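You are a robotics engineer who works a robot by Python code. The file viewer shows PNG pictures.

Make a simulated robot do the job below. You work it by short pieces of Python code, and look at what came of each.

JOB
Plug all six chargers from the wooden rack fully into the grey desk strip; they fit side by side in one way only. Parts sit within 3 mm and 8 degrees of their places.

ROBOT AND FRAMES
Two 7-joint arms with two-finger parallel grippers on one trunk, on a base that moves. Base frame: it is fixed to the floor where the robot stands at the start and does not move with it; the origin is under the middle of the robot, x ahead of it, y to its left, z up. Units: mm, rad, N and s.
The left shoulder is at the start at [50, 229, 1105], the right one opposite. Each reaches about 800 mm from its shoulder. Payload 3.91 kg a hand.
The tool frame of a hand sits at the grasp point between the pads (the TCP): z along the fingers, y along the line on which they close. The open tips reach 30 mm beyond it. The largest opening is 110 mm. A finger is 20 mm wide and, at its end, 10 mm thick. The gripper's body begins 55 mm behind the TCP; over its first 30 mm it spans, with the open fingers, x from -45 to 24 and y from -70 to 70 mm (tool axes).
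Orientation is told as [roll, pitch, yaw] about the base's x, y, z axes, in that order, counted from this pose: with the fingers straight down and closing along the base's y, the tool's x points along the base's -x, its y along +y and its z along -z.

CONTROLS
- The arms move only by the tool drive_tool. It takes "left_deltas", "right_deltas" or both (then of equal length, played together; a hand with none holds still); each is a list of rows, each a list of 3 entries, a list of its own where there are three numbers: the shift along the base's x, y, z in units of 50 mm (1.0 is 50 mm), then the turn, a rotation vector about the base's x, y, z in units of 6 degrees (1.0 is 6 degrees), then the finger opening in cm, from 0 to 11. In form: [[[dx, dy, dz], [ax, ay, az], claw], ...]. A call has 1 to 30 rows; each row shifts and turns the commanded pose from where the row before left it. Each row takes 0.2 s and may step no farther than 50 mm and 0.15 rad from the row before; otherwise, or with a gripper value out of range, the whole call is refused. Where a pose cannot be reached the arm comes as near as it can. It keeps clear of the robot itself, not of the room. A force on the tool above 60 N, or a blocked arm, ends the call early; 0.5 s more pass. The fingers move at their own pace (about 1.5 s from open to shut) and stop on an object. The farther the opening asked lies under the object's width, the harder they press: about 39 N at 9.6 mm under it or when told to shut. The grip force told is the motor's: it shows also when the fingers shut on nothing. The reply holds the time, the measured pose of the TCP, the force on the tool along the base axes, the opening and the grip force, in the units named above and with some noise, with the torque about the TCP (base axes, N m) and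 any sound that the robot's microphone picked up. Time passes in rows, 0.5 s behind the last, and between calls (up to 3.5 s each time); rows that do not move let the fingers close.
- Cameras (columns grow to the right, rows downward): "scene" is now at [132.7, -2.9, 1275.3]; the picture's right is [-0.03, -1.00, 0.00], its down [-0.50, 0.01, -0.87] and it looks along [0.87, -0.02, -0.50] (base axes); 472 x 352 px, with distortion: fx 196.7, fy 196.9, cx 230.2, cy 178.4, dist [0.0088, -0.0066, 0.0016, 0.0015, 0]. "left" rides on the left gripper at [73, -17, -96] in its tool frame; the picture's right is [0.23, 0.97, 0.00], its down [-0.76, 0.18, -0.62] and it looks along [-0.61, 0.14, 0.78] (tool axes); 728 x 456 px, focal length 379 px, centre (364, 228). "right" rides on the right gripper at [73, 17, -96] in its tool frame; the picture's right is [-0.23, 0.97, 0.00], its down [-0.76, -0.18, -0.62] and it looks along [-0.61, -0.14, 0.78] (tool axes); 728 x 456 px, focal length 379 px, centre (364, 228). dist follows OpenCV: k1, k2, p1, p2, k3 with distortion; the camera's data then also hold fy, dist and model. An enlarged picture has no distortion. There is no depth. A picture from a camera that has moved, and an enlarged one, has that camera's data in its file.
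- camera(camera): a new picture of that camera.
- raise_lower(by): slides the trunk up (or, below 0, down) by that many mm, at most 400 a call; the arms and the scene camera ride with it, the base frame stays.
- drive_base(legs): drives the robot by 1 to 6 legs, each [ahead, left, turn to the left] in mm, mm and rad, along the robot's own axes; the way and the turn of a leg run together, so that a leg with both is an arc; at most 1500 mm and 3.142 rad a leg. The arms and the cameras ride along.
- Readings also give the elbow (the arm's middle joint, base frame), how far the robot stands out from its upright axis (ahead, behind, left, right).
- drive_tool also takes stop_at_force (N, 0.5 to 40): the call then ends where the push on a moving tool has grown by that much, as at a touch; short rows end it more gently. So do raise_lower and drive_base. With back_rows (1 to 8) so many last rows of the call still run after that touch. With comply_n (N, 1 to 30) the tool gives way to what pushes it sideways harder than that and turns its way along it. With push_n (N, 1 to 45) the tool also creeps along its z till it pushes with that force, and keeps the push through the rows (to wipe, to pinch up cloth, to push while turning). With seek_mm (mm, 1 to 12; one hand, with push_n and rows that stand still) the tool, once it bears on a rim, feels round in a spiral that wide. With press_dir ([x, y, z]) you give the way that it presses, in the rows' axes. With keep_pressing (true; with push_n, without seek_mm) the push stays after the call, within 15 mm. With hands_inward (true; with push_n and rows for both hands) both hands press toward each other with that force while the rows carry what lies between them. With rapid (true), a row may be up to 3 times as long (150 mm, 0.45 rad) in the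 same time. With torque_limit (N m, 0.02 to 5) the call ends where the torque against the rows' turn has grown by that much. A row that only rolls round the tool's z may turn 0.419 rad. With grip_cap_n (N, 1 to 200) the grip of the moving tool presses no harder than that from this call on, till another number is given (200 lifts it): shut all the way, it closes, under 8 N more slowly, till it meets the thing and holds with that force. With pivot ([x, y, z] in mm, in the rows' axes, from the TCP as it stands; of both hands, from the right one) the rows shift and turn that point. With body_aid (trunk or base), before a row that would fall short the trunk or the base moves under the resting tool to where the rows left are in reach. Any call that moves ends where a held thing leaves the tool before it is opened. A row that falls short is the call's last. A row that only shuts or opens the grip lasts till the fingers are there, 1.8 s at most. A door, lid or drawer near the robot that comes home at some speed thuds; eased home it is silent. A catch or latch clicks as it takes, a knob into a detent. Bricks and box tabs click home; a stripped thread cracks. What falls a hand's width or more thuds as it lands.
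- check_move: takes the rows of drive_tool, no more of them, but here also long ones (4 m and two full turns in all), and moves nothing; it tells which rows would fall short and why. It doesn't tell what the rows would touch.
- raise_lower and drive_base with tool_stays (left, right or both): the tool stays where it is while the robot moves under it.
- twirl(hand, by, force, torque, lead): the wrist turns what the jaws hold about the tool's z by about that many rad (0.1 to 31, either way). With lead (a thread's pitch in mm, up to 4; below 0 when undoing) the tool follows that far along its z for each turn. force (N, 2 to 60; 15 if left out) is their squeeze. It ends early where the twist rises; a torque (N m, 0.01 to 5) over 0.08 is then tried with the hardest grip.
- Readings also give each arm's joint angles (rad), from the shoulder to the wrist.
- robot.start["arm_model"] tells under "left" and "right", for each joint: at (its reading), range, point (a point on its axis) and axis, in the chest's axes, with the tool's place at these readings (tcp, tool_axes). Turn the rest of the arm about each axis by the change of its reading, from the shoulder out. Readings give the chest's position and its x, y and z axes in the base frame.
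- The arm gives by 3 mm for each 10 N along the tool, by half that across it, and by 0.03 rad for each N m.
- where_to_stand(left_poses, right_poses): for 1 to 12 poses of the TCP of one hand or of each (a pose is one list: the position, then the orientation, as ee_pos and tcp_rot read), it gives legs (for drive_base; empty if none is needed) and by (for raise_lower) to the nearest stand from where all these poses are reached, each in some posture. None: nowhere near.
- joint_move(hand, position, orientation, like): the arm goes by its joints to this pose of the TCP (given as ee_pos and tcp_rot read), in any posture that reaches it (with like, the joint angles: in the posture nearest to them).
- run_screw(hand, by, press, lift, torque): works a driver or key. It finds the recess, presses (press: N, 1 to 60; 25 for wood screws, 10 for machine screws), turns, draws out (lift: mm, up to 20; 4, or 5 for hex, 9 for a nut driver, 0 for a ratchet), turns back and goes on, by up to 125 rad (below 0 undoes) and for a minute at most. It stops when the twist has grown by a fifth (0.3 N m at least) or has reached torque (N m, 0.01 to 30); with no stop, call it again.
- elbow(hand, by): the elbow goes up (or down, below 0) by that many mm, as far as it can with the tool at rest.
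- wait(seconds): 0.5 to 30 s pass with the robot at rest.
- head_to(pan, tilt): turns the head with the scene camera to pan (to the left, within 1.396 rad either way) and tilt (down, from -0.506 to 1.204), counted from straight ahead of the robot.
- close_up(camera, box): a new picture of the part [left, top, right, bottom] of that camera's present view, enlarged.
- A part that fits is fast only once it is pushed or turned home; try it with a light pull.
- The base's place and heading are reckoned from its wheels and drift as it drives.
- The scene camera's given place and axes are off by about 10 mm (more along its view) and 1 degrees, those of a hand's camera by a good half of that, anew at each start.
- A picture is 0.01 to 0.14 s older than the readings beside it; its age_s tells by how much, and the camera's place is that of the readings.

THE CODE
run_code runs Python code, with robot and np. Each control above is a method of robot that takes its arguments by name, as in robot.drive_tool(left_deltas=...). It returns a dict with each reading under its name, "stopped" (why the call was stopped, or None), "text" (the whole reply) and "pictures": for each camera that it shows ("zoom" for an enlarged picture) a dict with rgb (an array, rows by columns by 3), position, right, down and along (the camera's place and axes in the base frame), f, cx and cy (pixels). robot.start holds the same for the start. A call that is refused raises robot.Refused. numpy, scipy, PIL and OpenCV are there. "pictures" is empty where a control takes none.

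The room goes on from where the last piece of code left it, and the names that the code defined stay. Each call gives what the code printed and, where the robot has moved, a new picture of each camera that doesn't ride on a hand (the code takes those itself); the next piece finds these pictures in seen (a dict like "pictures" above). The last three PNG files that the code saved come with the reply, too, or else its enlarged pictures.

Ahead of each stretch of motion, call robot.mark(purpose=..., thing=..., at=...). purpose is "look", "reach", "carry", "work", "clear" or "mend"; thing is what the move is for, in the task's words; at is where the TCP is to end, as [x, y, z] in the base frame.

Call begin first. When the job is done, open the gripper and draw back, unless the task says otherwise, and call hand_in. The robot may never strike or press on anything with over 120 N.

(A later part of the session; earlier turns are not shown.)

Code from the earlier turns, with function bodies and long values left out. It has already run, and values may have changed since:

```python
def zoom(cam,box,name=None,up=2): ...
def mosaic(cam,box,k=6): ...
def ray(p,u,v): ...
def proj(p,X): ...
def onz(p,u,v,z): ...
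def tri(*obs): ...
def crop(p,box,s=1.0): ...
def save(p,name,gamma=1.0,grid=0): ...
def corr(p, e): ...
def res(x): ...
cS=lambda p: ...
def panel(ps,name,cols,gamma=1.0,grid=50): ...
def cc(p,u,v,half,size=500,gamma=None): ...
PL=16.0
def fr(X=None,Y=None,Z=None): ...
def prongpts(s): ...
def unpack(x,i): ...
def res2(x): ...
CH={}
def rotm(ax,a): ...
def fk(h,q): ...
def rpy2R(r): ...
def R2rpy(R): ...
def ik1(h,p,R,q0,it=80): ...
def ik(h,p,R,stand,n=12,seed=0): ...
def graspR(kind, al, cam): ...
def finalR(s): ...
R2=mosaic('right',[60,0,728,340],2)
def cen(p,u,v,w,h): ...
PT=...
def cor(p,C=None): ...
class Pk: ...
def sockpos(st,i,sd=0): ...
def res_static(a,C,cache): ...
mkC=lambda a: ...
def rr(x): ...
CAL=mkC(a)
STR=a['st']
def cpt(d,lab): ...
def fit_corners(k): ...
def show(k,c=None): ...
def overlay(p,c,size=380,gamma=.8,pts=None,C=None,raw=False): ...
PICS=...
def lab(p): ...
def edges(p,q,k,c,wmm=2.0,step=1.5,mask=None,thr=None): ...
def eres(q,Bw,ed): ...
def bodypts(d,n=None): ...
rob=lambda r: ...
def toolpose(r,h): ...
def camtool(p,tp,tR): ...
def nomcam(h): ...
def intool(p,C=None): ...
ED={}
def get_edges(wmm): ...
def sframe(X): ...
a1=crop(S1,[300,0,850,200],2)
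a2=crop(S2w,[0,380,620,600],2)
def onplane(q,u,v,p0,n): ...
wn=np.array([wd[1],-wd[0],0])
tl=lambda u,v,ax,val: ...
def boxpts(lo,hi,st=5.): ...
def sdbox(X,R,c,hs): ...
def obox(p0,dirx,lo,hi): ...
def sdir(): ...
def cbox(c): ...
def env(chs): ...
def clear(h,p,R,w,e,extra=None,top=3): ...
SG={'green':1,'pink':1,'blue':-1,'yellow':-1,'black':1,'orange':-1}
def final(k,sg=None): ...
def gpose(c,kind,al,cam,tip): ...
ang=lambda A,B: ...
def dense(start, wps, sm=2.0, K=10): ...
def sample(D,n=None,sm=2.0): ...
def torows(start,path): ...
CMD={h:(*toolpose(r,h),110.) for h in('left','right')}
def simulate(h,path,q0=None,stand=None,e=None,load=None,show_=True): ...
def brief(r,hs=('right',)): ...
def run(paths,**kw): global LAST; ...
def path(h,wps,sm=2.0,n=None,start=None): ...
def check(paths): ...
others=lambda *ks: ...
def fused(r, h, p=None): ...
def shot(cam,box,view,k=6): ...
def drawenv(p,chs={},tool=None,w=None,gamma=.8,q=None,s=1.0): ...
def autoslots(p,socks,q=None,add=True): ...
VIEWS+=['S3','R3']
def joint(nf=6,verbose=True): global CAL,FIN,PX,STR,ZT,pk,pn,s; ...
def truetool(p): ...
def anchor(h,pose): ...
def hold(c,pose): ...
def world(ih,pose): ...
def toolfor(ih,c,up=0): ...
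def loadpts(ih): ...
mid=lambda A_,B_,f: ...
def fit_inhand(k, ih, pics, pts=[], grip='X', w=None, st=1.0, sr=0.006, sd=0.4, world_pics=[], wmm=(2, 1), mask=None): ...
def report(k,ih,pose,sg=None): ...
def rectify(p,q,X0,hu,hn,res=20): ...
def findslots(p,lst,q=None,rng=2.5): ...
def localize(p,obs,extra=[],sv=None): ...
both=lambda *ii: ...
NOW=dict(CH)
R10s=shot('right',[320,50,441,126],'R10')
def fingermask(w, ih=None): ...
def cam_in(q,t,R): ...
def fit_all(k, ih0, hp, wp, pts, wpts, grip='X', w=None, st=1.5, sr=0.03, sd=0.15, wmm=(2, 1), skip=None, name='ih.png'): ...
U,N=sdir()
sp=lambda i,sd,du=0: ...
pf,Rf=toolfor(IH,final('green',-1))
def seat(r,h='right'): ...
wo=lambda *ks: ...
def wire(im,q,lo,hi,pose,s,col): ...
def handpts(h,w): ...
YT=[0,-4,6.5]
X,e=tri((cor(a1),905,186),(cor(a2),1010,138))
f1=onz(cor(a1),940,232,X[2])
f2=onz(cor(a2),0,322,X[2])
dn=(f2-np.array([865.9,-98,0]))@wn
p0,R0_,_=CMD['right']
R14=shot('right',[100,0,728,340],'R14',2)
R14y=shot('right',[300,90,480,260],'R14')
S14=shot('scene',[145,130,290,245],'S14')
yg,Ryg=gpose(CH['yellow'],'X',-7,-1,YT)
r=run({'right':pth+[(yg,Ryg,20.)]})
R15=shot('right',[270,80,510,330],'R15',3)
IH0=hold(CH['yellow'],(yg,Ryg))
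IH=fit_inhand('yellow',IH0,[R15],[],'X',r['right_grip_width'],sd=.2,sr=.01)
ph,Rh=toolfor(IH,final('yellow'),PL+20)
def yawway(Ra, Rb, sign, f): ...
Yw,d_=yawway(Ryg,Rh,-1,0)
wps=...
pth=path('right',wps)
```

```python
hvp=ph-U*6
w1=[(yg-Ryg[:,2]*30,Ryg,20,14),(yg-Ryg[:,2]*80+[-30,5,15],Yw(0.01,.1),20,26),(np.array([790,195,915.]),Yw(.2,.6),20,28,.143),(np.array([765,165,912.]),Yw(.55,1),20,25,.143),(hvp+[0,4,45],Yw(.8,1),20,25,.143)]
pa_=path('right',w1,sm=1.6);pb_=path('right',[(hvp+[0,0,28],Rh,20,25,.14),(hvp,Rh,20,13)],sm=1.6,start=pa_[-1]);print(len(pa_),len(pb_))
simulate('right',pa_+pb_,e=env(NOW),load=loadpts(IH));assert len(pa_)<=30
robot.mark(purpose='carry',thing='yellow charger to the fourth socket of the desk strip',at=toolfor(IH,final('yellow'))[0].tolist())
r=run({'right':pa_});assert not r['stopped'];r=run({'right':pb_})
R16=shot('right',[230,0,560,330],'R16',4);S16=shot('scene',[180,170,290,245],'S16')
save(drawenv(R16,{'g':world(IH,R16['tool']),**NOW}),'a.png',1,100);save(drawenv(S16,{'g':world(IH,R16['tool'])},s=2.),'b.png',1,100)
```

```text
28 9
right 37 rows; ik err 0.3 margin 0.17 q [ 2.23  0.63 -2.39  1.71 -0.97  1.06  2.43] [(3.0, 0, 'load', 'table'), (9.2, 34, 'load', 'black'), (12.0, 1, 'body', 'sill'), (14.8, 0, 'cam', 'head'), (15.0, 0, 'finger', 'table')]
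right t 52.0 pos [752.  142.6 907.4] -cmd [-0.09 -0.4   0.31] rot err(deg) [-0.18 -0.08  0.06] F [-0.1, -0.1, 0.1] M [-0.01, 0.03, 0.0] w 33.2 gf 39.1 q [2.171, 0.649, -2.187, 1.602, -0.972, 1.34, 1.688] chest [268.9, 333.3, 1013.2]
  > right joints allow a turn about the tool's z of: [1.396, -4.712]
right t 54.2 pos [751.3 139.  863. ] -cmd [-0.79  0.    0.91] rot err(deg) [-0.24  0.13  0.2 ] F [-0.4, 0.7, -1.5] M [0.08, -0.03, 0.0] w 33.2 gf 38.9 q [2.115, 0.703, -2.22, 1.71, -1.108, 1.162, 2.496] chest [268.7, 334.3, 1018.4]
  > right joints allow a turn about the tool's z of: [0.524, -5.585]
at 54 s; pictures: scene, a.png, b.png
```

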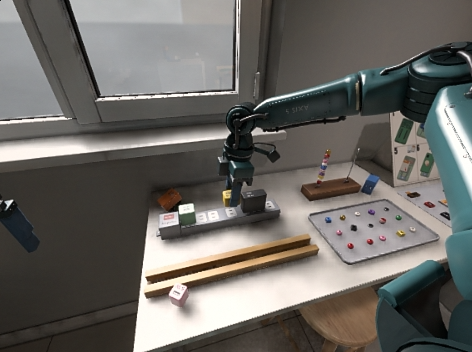

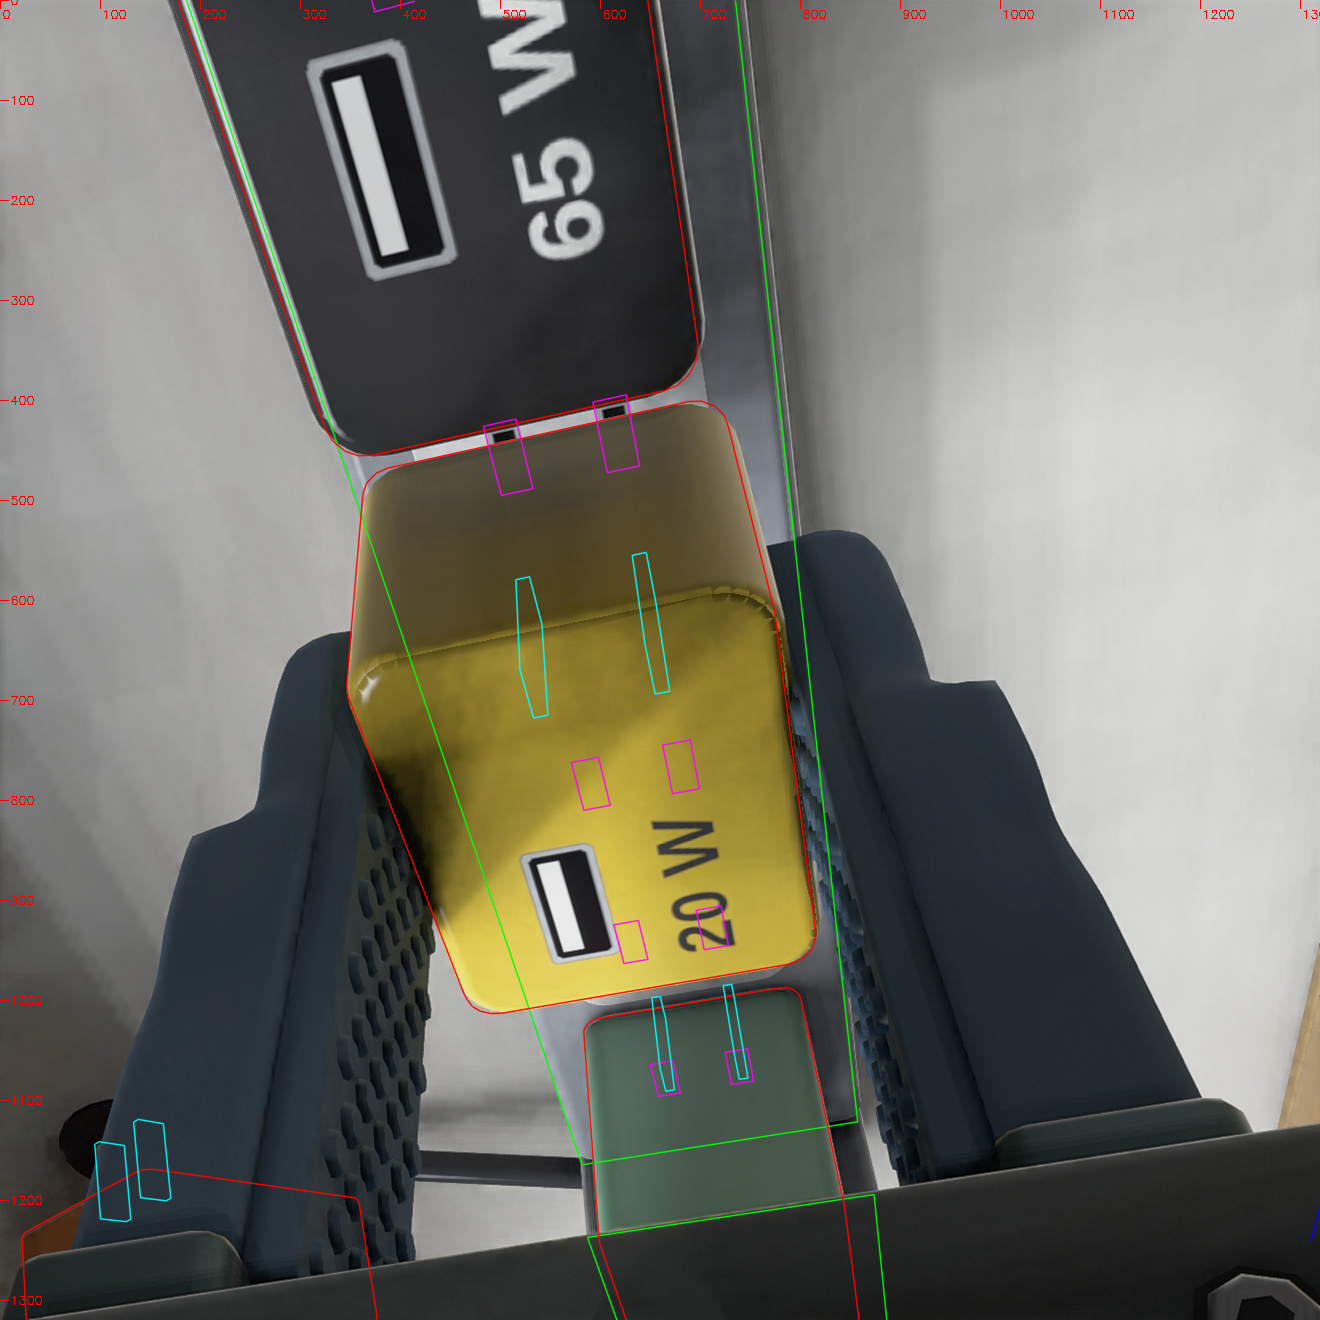

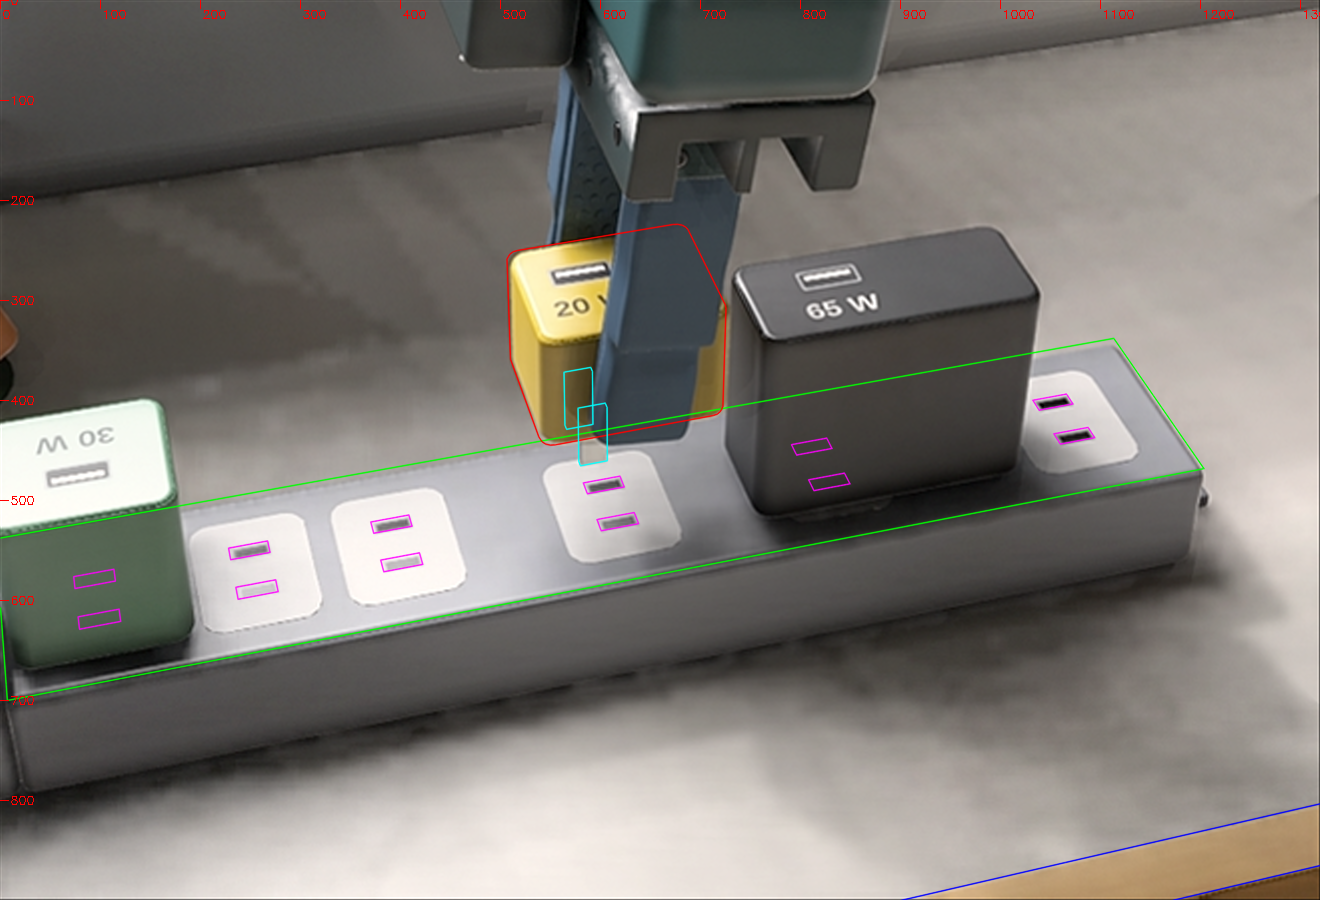

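```python
R16s=shot('right',[305,70,426,146],'R16');save(crop(R16s,[0,0,726,456],2),'a.png',.7,100)
S16c=crop(S16,[100,100,400,330],4);save(S16c,'b.png',.8,100)
print(sframe(onz(cor(R10s),(386+451)/4,(361+345)/4,STR[2])),sframe(onz(cor(R10s),(415+479)/4,(435+420)/4,STR[2])))
```

```text
[31.51 -5.84  0.  ] [38.91 -5.89  0.  ]
at 54 s; pictures: a.png, b.png
```

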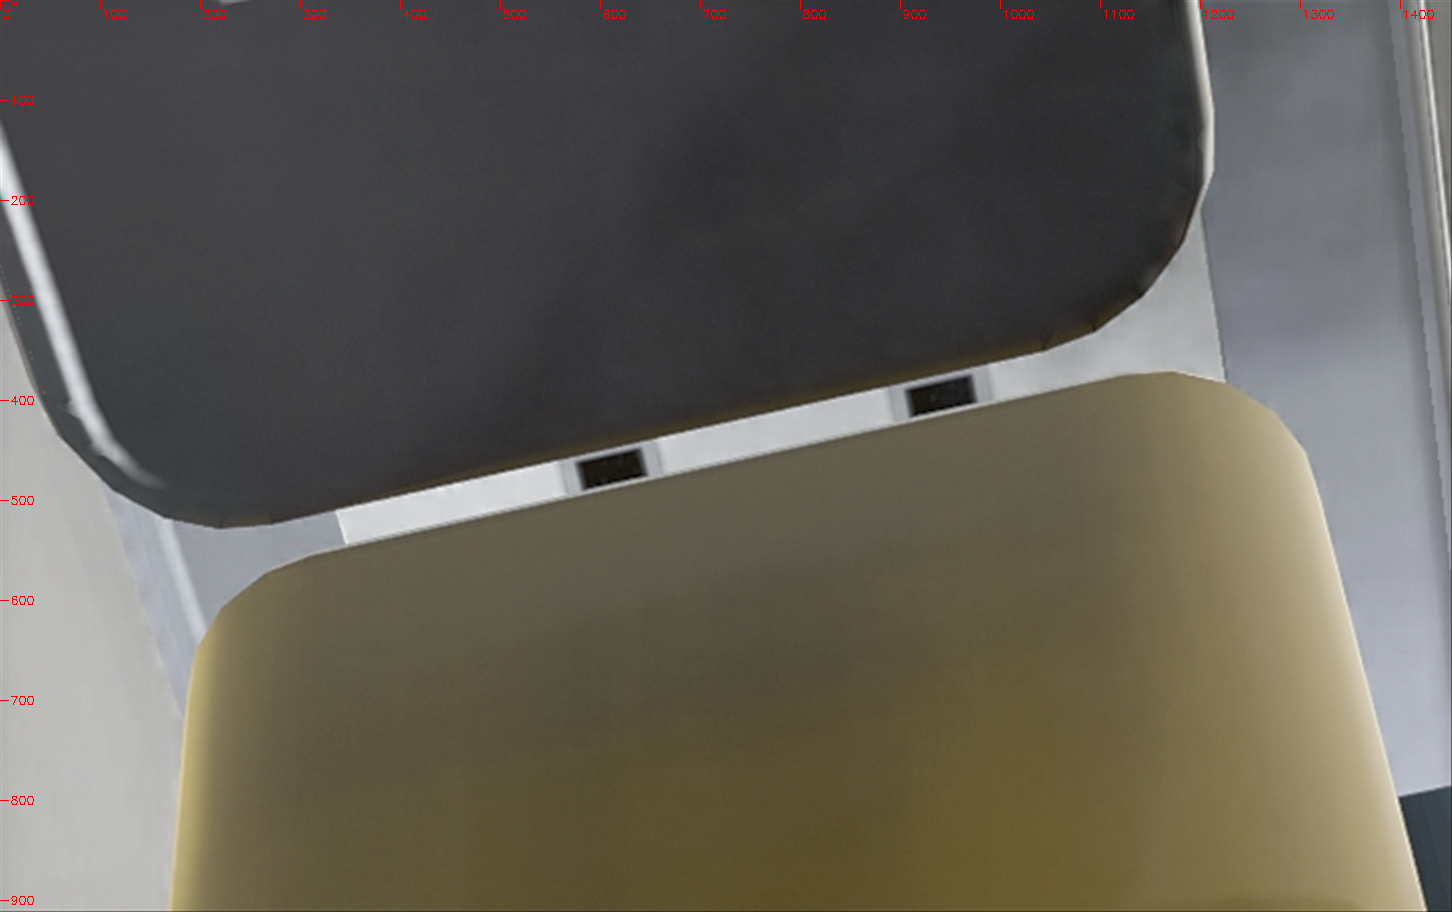

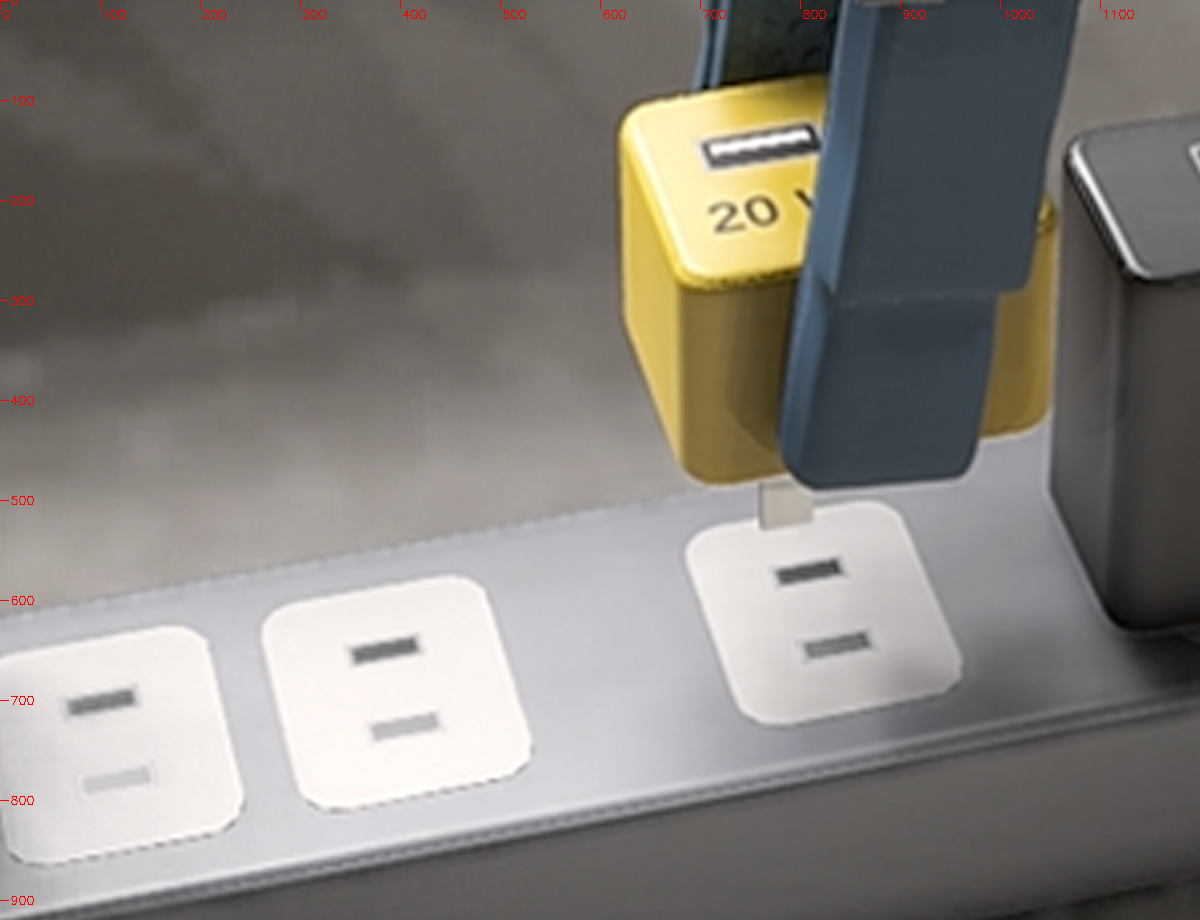

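```python
wpts=[(R16s,sp(3,1,3.7),(304.2,227.7),1),(R16s,sp(3,-1,3.7),(469,191.5),1)]+[(S16c,sp(i,sd),uv,2) for i,sd,uv in[(1,1,(100,700)),(1,-1,(117,779)),(2,1,(384,650)),(2,-1,(405,727)),(3,1,(809,571)),(3,-1,(837,644))]]
IHy=IH
IH,tt=fit_all('yellow',IHy,[R16],[S16],[(S16c,[-7.1,0,-PL],(787.5,526.5),2)],wpts,'X',33.2,sd=.3)
report('yellow',IH,tt);print(tt[0]-CMD['right'][0])
```

```text
in hand: turn [ 0.14 -0.87  0.06] shift [-0.16  0.3  -0.51] d [ 33.38 -28.1   14.07  29.74] cost 8.8 sd [0.22 0.5  0.21 0.23 0.12 0.37]
 V ['R16', 'S16'] [[ 0.04 -0.01 -0.   -0.21 -0.27  0.17]
 [ 0.02 -0.02  0.   -0.05 -0.07 -0.21]]
 pts [[0.7, 0.9]]  world [[0.1, -0.1], [-0.1, -0.1], [0.1, 1.4], [-1.4, 0.8], [0.3, -1.0], [-0.1, -1.7], [-0.2, -0.3], [-0.1, 0.1]]
yellow tip offset along/across/up [-6.15 -0.48 20.83] turn (deg, about along/across/up) [0.03 0.57 0.1 ]
[-0.08  0.11  0.36]
at 54 s; pictures: ih.png
```

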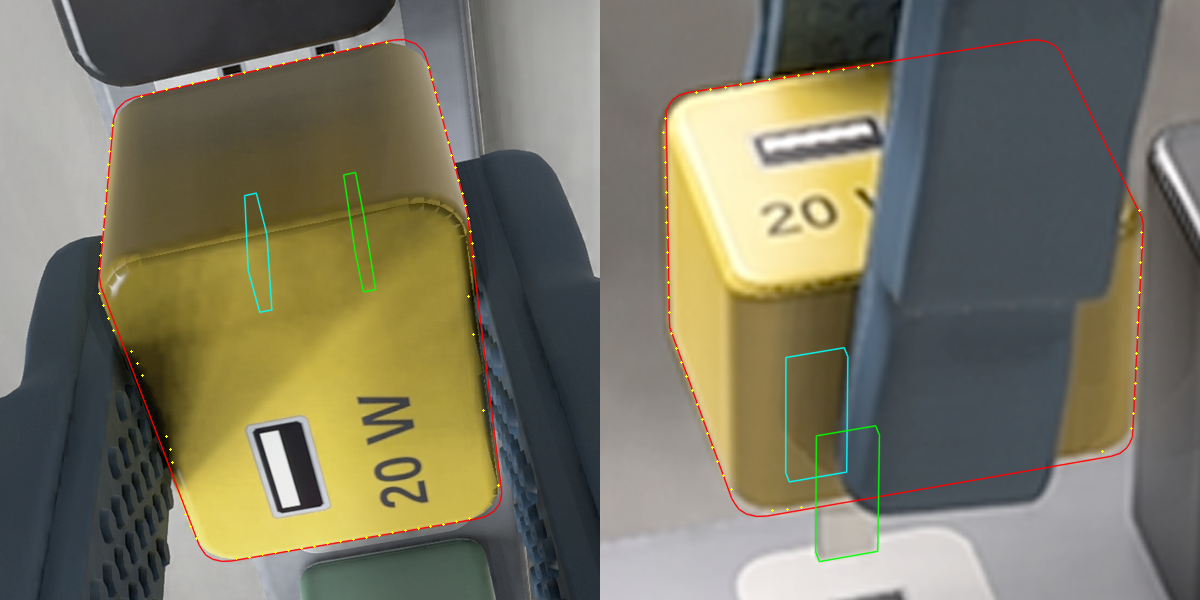

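```python
anchor('right',tt)
pf,Rf=toolfor(IH,final('yellow'))
r=run({'right':path('right',[(pf+[0,0,PL+7],Rf,20,6),(pf+[0,0,PL+1.5],Rf,20,4)],sm=1.2)})
R17=shot('right',[290,30,490,330],'R17',4);S17=shot('scene',[195,180,274,239],'S17')
S17c=crop(S17,[10,40,310,270],4);save(drawenv(S17c,{'g':world(IH,R17['tool'])},gamma=.8),'b.png',1,100);save(drawenv(R17,{'g':world(IH,R17['tool']),**wo('orange','pink','blue')}),'a.png',1,100)
```

```text
anchor [-0.08  0.11  0.36] [-0.29  0.14  0.17]
right t 55.5 pos [751.2 131.4 843.2] -cmd [-0.5  -2.06  0.  ] rot err(deg) [ 0.17  0.06 -0.38] F [0.3, -0.2, -0.8] M [0.02, 0.01, 0.0] w 33.2 gf 38.5 q [2.087, 0.714, -2.243, 1.717, -1.14, 1.131, 2.503] chest [268.7, 334.3, 1018.3]
  > right joints allow a turn about the tool's z of: [0.524, -5.585]
at 56 s; pictures: scene, b.png, a.png
```

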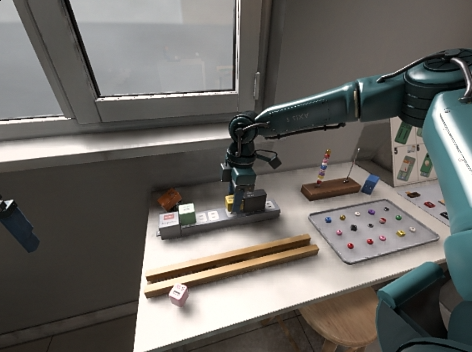

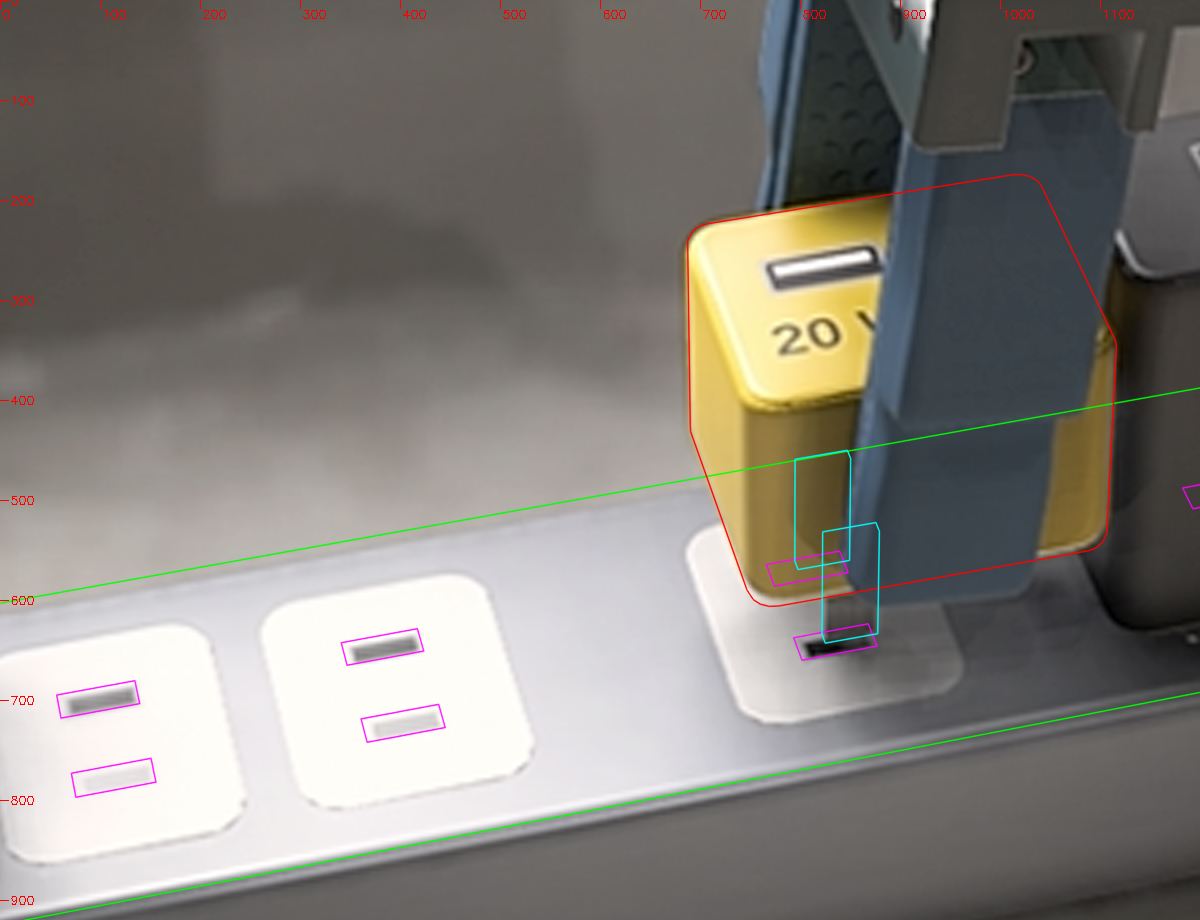

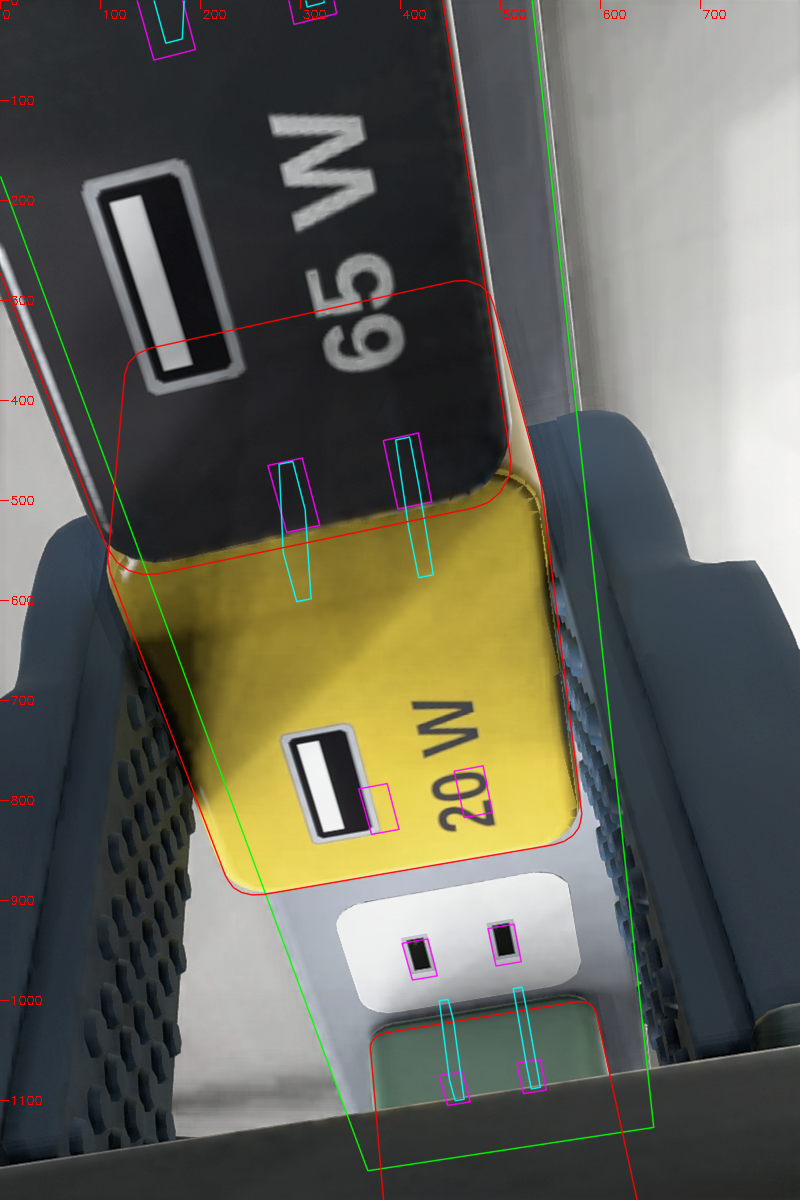

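```python
S17z=crop(S17c,[740,560,940,700],5);save(S17z,'a.png',.6,100)
wpts=[(R17,sp(1,1),(419,955.3),1),(R17,sp(1,-1),(504,941),1)]+[(S17c,sp(i,sd),uv,2) for i,sd,uv in[(1,1,(101,700)),(1,-1,(117,779)),(2,1,(385,649)),(2,-1,(405,726)),(3,-1,(837,644))]]
IH1,tt=fit_all('yellow',IH,[R17],[S17],[(S17c,[-7.1,0,-PL],(851,636),3)],wpts,'X',33.2,st=.1,sr=.003,sd=.02,skip=lambda p,x:p is R17 and x[1]<600)
report('yellow',IH1,tt);print(tt[0]-CMD['right'][0])
```

```text
in hand: turn [-0.04  0.01 -0.05] shift [ 0.01 -0.04  0.01] d [ 33.38 -28.1   14.07  29.74] cost 6.1 sd [0.14 0.16 0.14 0.08 0.09 0.08]
 V ['R17', 'S17'] [[-0.01  0.02 -0.02 -0.06  0.56 -0.06]
 [ 0.02 -0.02  0.02 -0.07 -0.08 -0.18]]
 pts [[-0.4, 0.8]]  world [[0.2, -0.0], [0.0, -0.1], [-0.4, 1.0], [-0.9, 0.3], [-0.3, -0.5], [0.4, -1.2], [0.5, -0.6]]
yellow tip offset along/across/up [ 1.41 -0.02  1.41] turn (deg, about along/across/up) [-0.14  0.19 -0.32]
[-0.24 -1.55 -0.1 ]
at 56 s; pictures: a.png, ih.png
```

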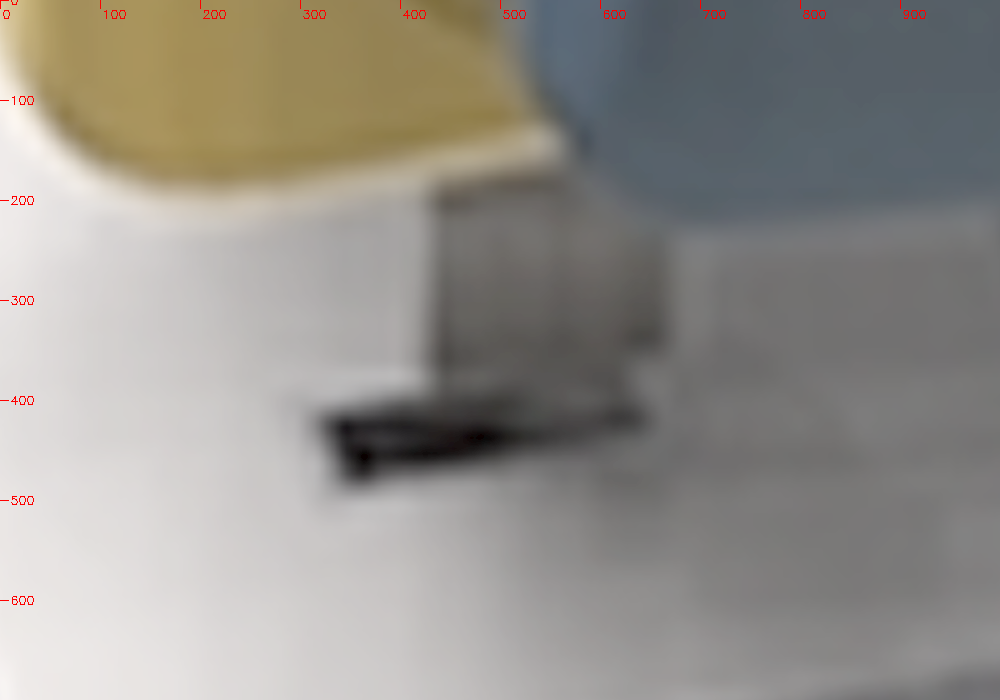

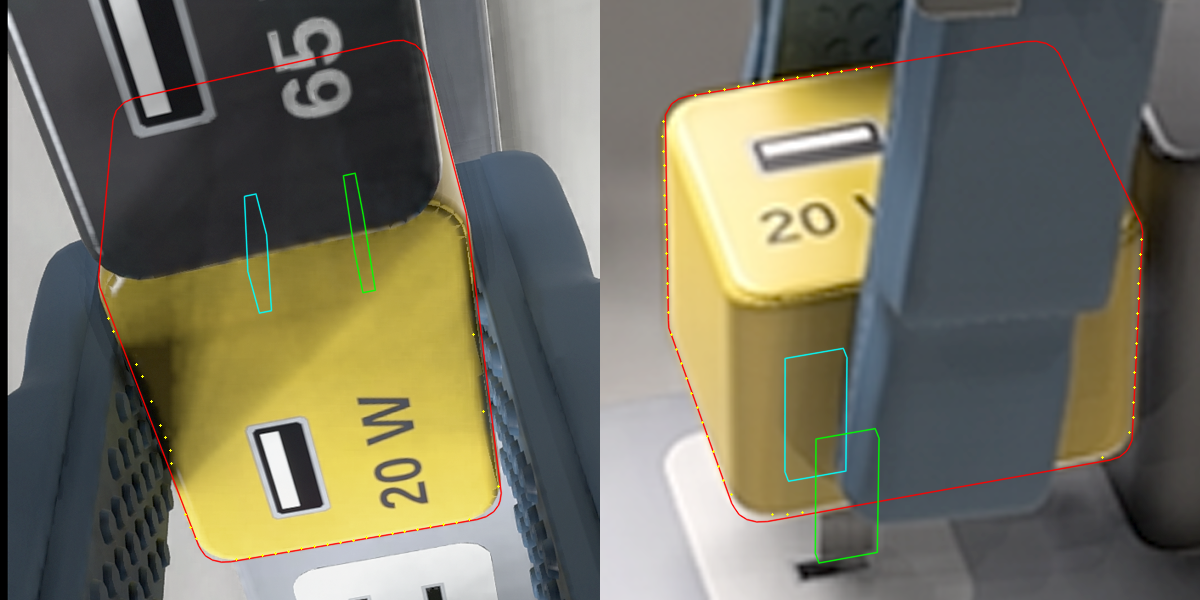

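```python
anchor('right',tt)
robot.mark(purpose='work',thing='push the yellow charger into the fourth socket',at=pf.tolist())
pth=[(pf+[0,0,z],Rf,20.) for z in(17.3,15.5,13,9.5,6,2,-2)]
r=run({'right':pth},stop_at_force=20);seat(r)
S18=shot('scene',[195,180,274,239],'S18');save(crop(S18,[10,40,310,270],4),'b.png',.7,100)
```

```text
anchor [-0.24 -1.55 -0.1 ] [ 0.21  0.07 -0.37]
right t 57.3 pos [749.6 133.5 830.1] -cmd [-2.1   0.04  6.4 ] rot err(deg) [-0.11 -0.3  -0.19] F [-4.0, -4.4, 14.9] M [-0.05, 0.14, -0.04] w 33.2 gf 39.2 q [2.021, 0.726, -2.187, 1.714, -1.201, 1.143, 2.522] chest [266.9, 335.8, 1017.1]
  > right joints allow a turn about the tool's z of: [0.524, -5.585]
from seat along/across/up [ 0.25 -2.08  4.4 ] turn [ 0.32 -0.06 -0.19] force [ 4.92 -3.34 14.9 ]
at 57 s; pictures: scene, b.png
```

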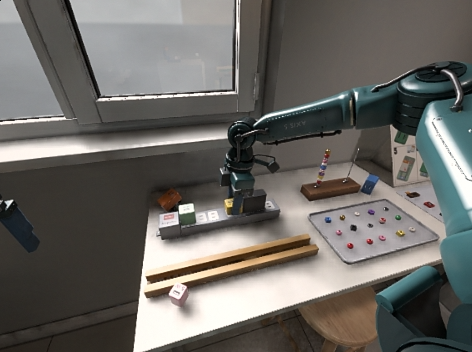

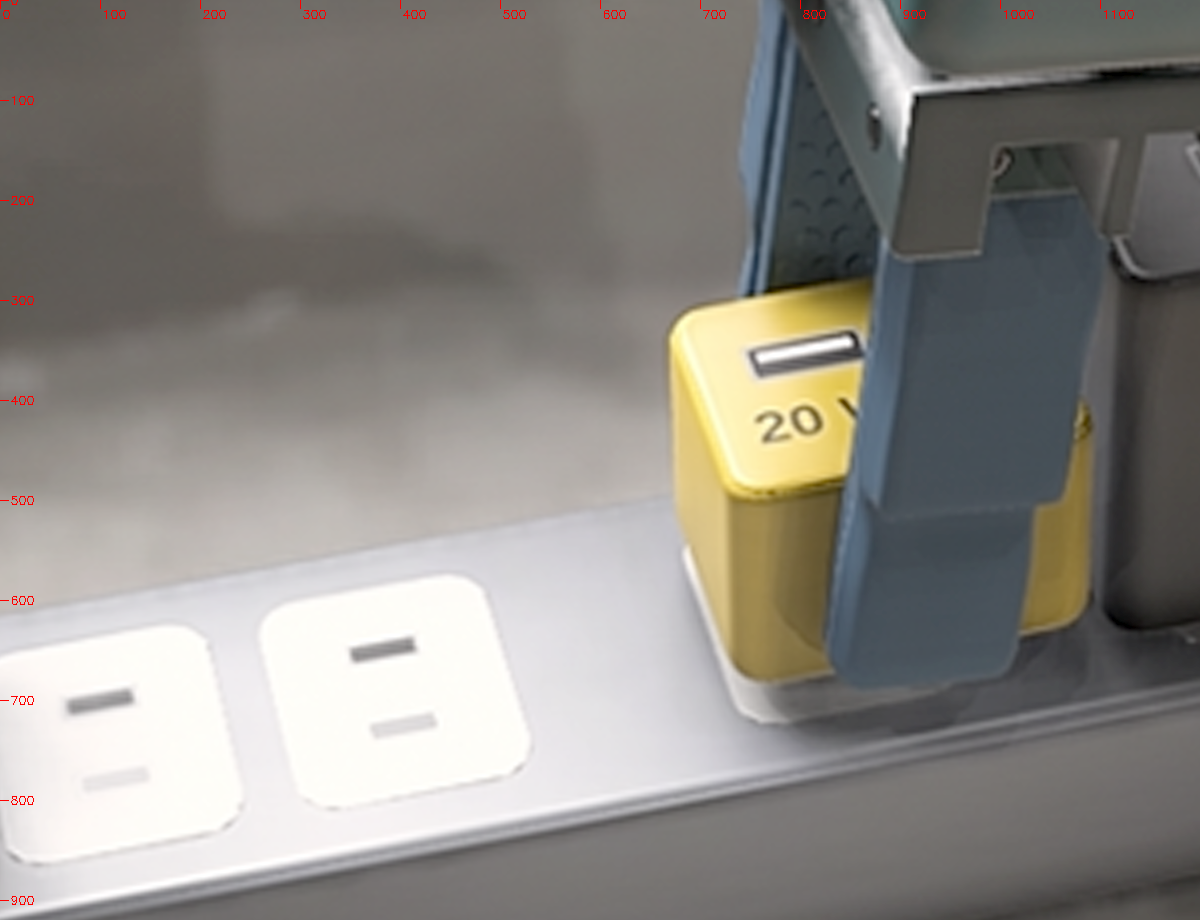

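```python
p0,R0_,_=CMD['right']
pth=[(p0+(U*1.2-N*.6+[0,0,-9.5])*f,R0_,20.) for f in(.3,.6,.85,1)]
r=run({'right':pth},stop_at_force=20);seat(r)
S18=shot('scene',[195,180,274,239],'S18');yf=final('yellow');yf['d']=IH['d'];save(drawenv(crop(S18,[10,40,310,270],4),{'g':yf},gamma=.7),'b.png',1,100)
```

```text
right t 58.4 pos [750.9 133.  825.7] -cmd [-0.03  0.65 11.5 ] rot err(deg) [ 0.27 -0.47 -0.04] F [-2.5, -5.4, 22.1] M [0.09, 0.16, -0.03] w 33.2 gf 39.3 q [2.011, 0.731, -2.19, 1.719, -1.211, 1.126, 2.524] chest [266.7, 335.9, 1016.9]
  > right joints allow a turn about the tool's z of: [0.524, -5.585]
  > heard: snap
from seat along/across/up [ 0.56 -0.72  0.  ] turn [ 0.43  0.34 -0.04] force [ 5.7  -1.72 22.1 ]
at 58 s; pictures: scene, b.png
```

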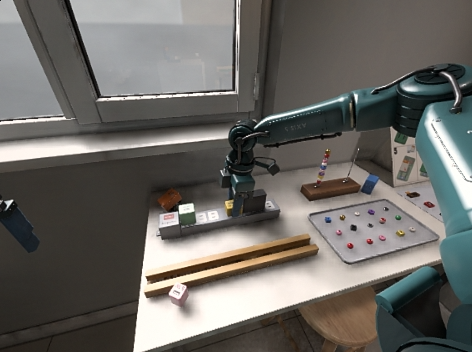

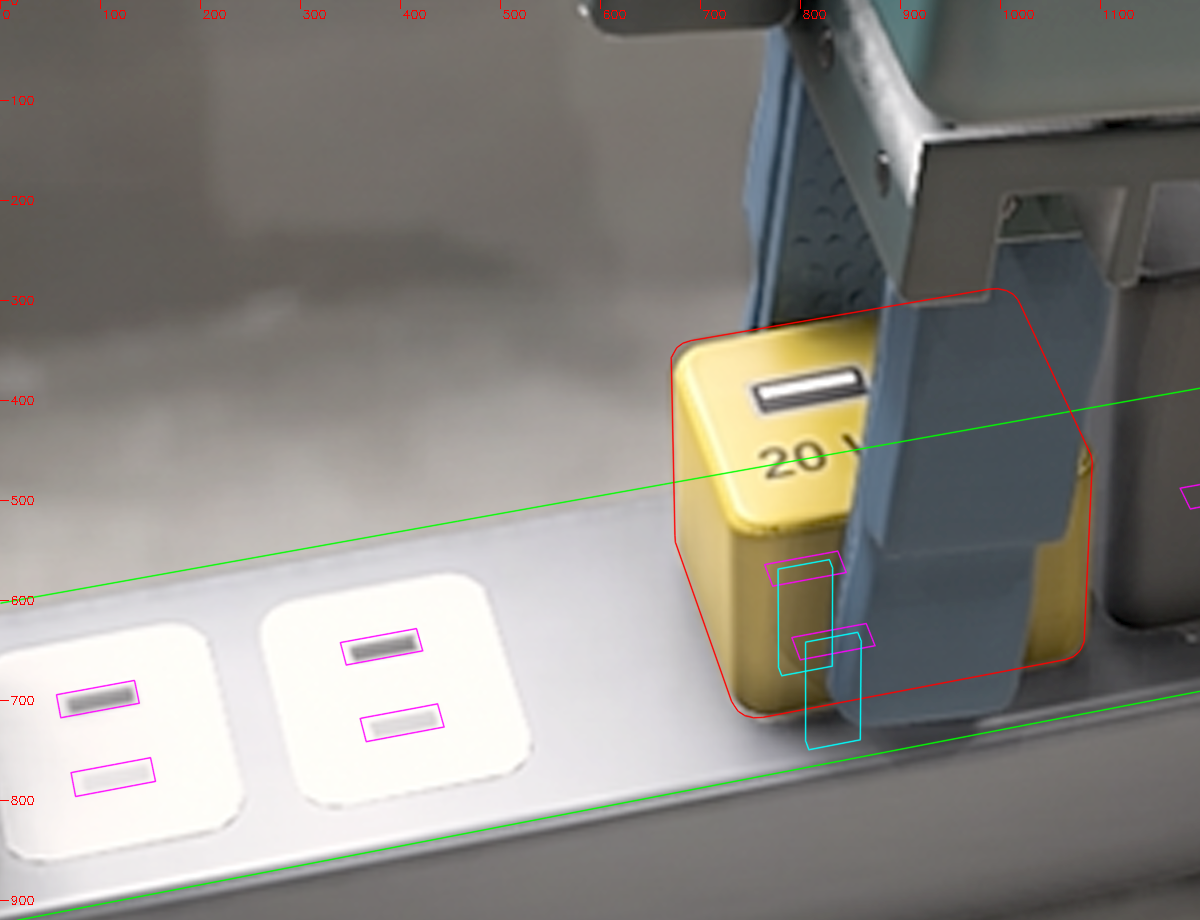

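```python
CH['yellow']['d']=IH['d'];NOW['yellow']=final('yellow');SG['pink']=-1
BT=[0,-4,12.5];bg,Rbg=gpose(CH['blue'],'X',90,1,BT);PTp=[0,0,13];kg,Rkg=gpose(CH['pink'],'X',0,-1,PTp)
print(clear('right',bg,Rbg,44,env(wo('blue')),top=5),clear('left',kg,Rkg,40,env(wo('pink')),top=3))
up=pf+[0,0,62]-U*2
Yw,d_=yawway(Rf,Rbg,1,0);print(np.degrees(d_))
wR=[(up+[-25,-25,28],Yw(.1,.4),46,25,.142),(np.array([655,-60,915.]),Yw(.5,1),46,30,.142),(np.array([660,-310,905.]),Yw(.9),46,30,.142),(bg+[0,0,45],Rbg,46,22,.142)]
pR=path('right',wR,start=(up,Rf,46),sm=1.6)
q=simulate('right',path('right',[(up,Rf,46,18)],start=(pf,Rf,46))+pR,e=env(NOW))
simulate('right',path('right',[(bg,Rbg,44,8)],start=pR[-1]),q0=q,e=env(NOW))
pL=path('left',[(kg+[10,50,75],mid(CMD['left'][1],Rkg,.9),50,22),(kg+[0,0,42],Rkg,42,14)])
simulate('left',pL,e=env(NOW));print(len(pR),len(pL))
check({'right':[(up,Rf,46)]+pR,'left':pL})
```

```text
[(3.2, 'finger', 'wood'), (18.6, 'body', 'rod'), (22.3, 'cam', 'rod'), (23.5, 'finger', 'tray'), (30.0, 'finger', 'table')] [(6.3, 'finger', 'rack'), (28.9, 'finger', 'table'), (91.3, 'body', 'rack')]
210.40027643439356
right 34 rows; ik err 0.2 margin 0.24 q [ 1.99  1.21 -2.15  0.76 -1.34  1.55 -2.46] [(6.1, 0, 'finger', 'yellow'), (9.0, 0, 'finger', 'strip'), (13.6, 0, 'finger', 'black'), (18.3, 32, 'body', 'rod'), (24.9, 33, 'finger', 'blue')]
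right 8 rows; ik err 0.1 margin 0.41 q [ 1.88  1.22 -2.15  0.77 -1.29  1.45 -2.46] [(3.2, 7, 'finger', 'wood'), (7.4, 4, 'finger', 'blue'), (18.6, 0, 'body', 'rod'), (22.3, 5, 'cam', 'rod'), (23.5, 7, 'finger', 'tray')]
left 17 rows; ik err 0.3 margin 0.18 q [ 1.7   0.23 -1.57  1.99 -1.44  1.55 -0.61] [(24.8, 16, 'finger', 'pink'), (48.3, 16, 'finger', 'rack'), (70.9, 16, 'finger', 'table'), (108.5, 16, 'body', 'pink'), (133.3, 16, 'body', 'rack')]
28 17
every row is in reach
at 58 s; pictures: scene
```

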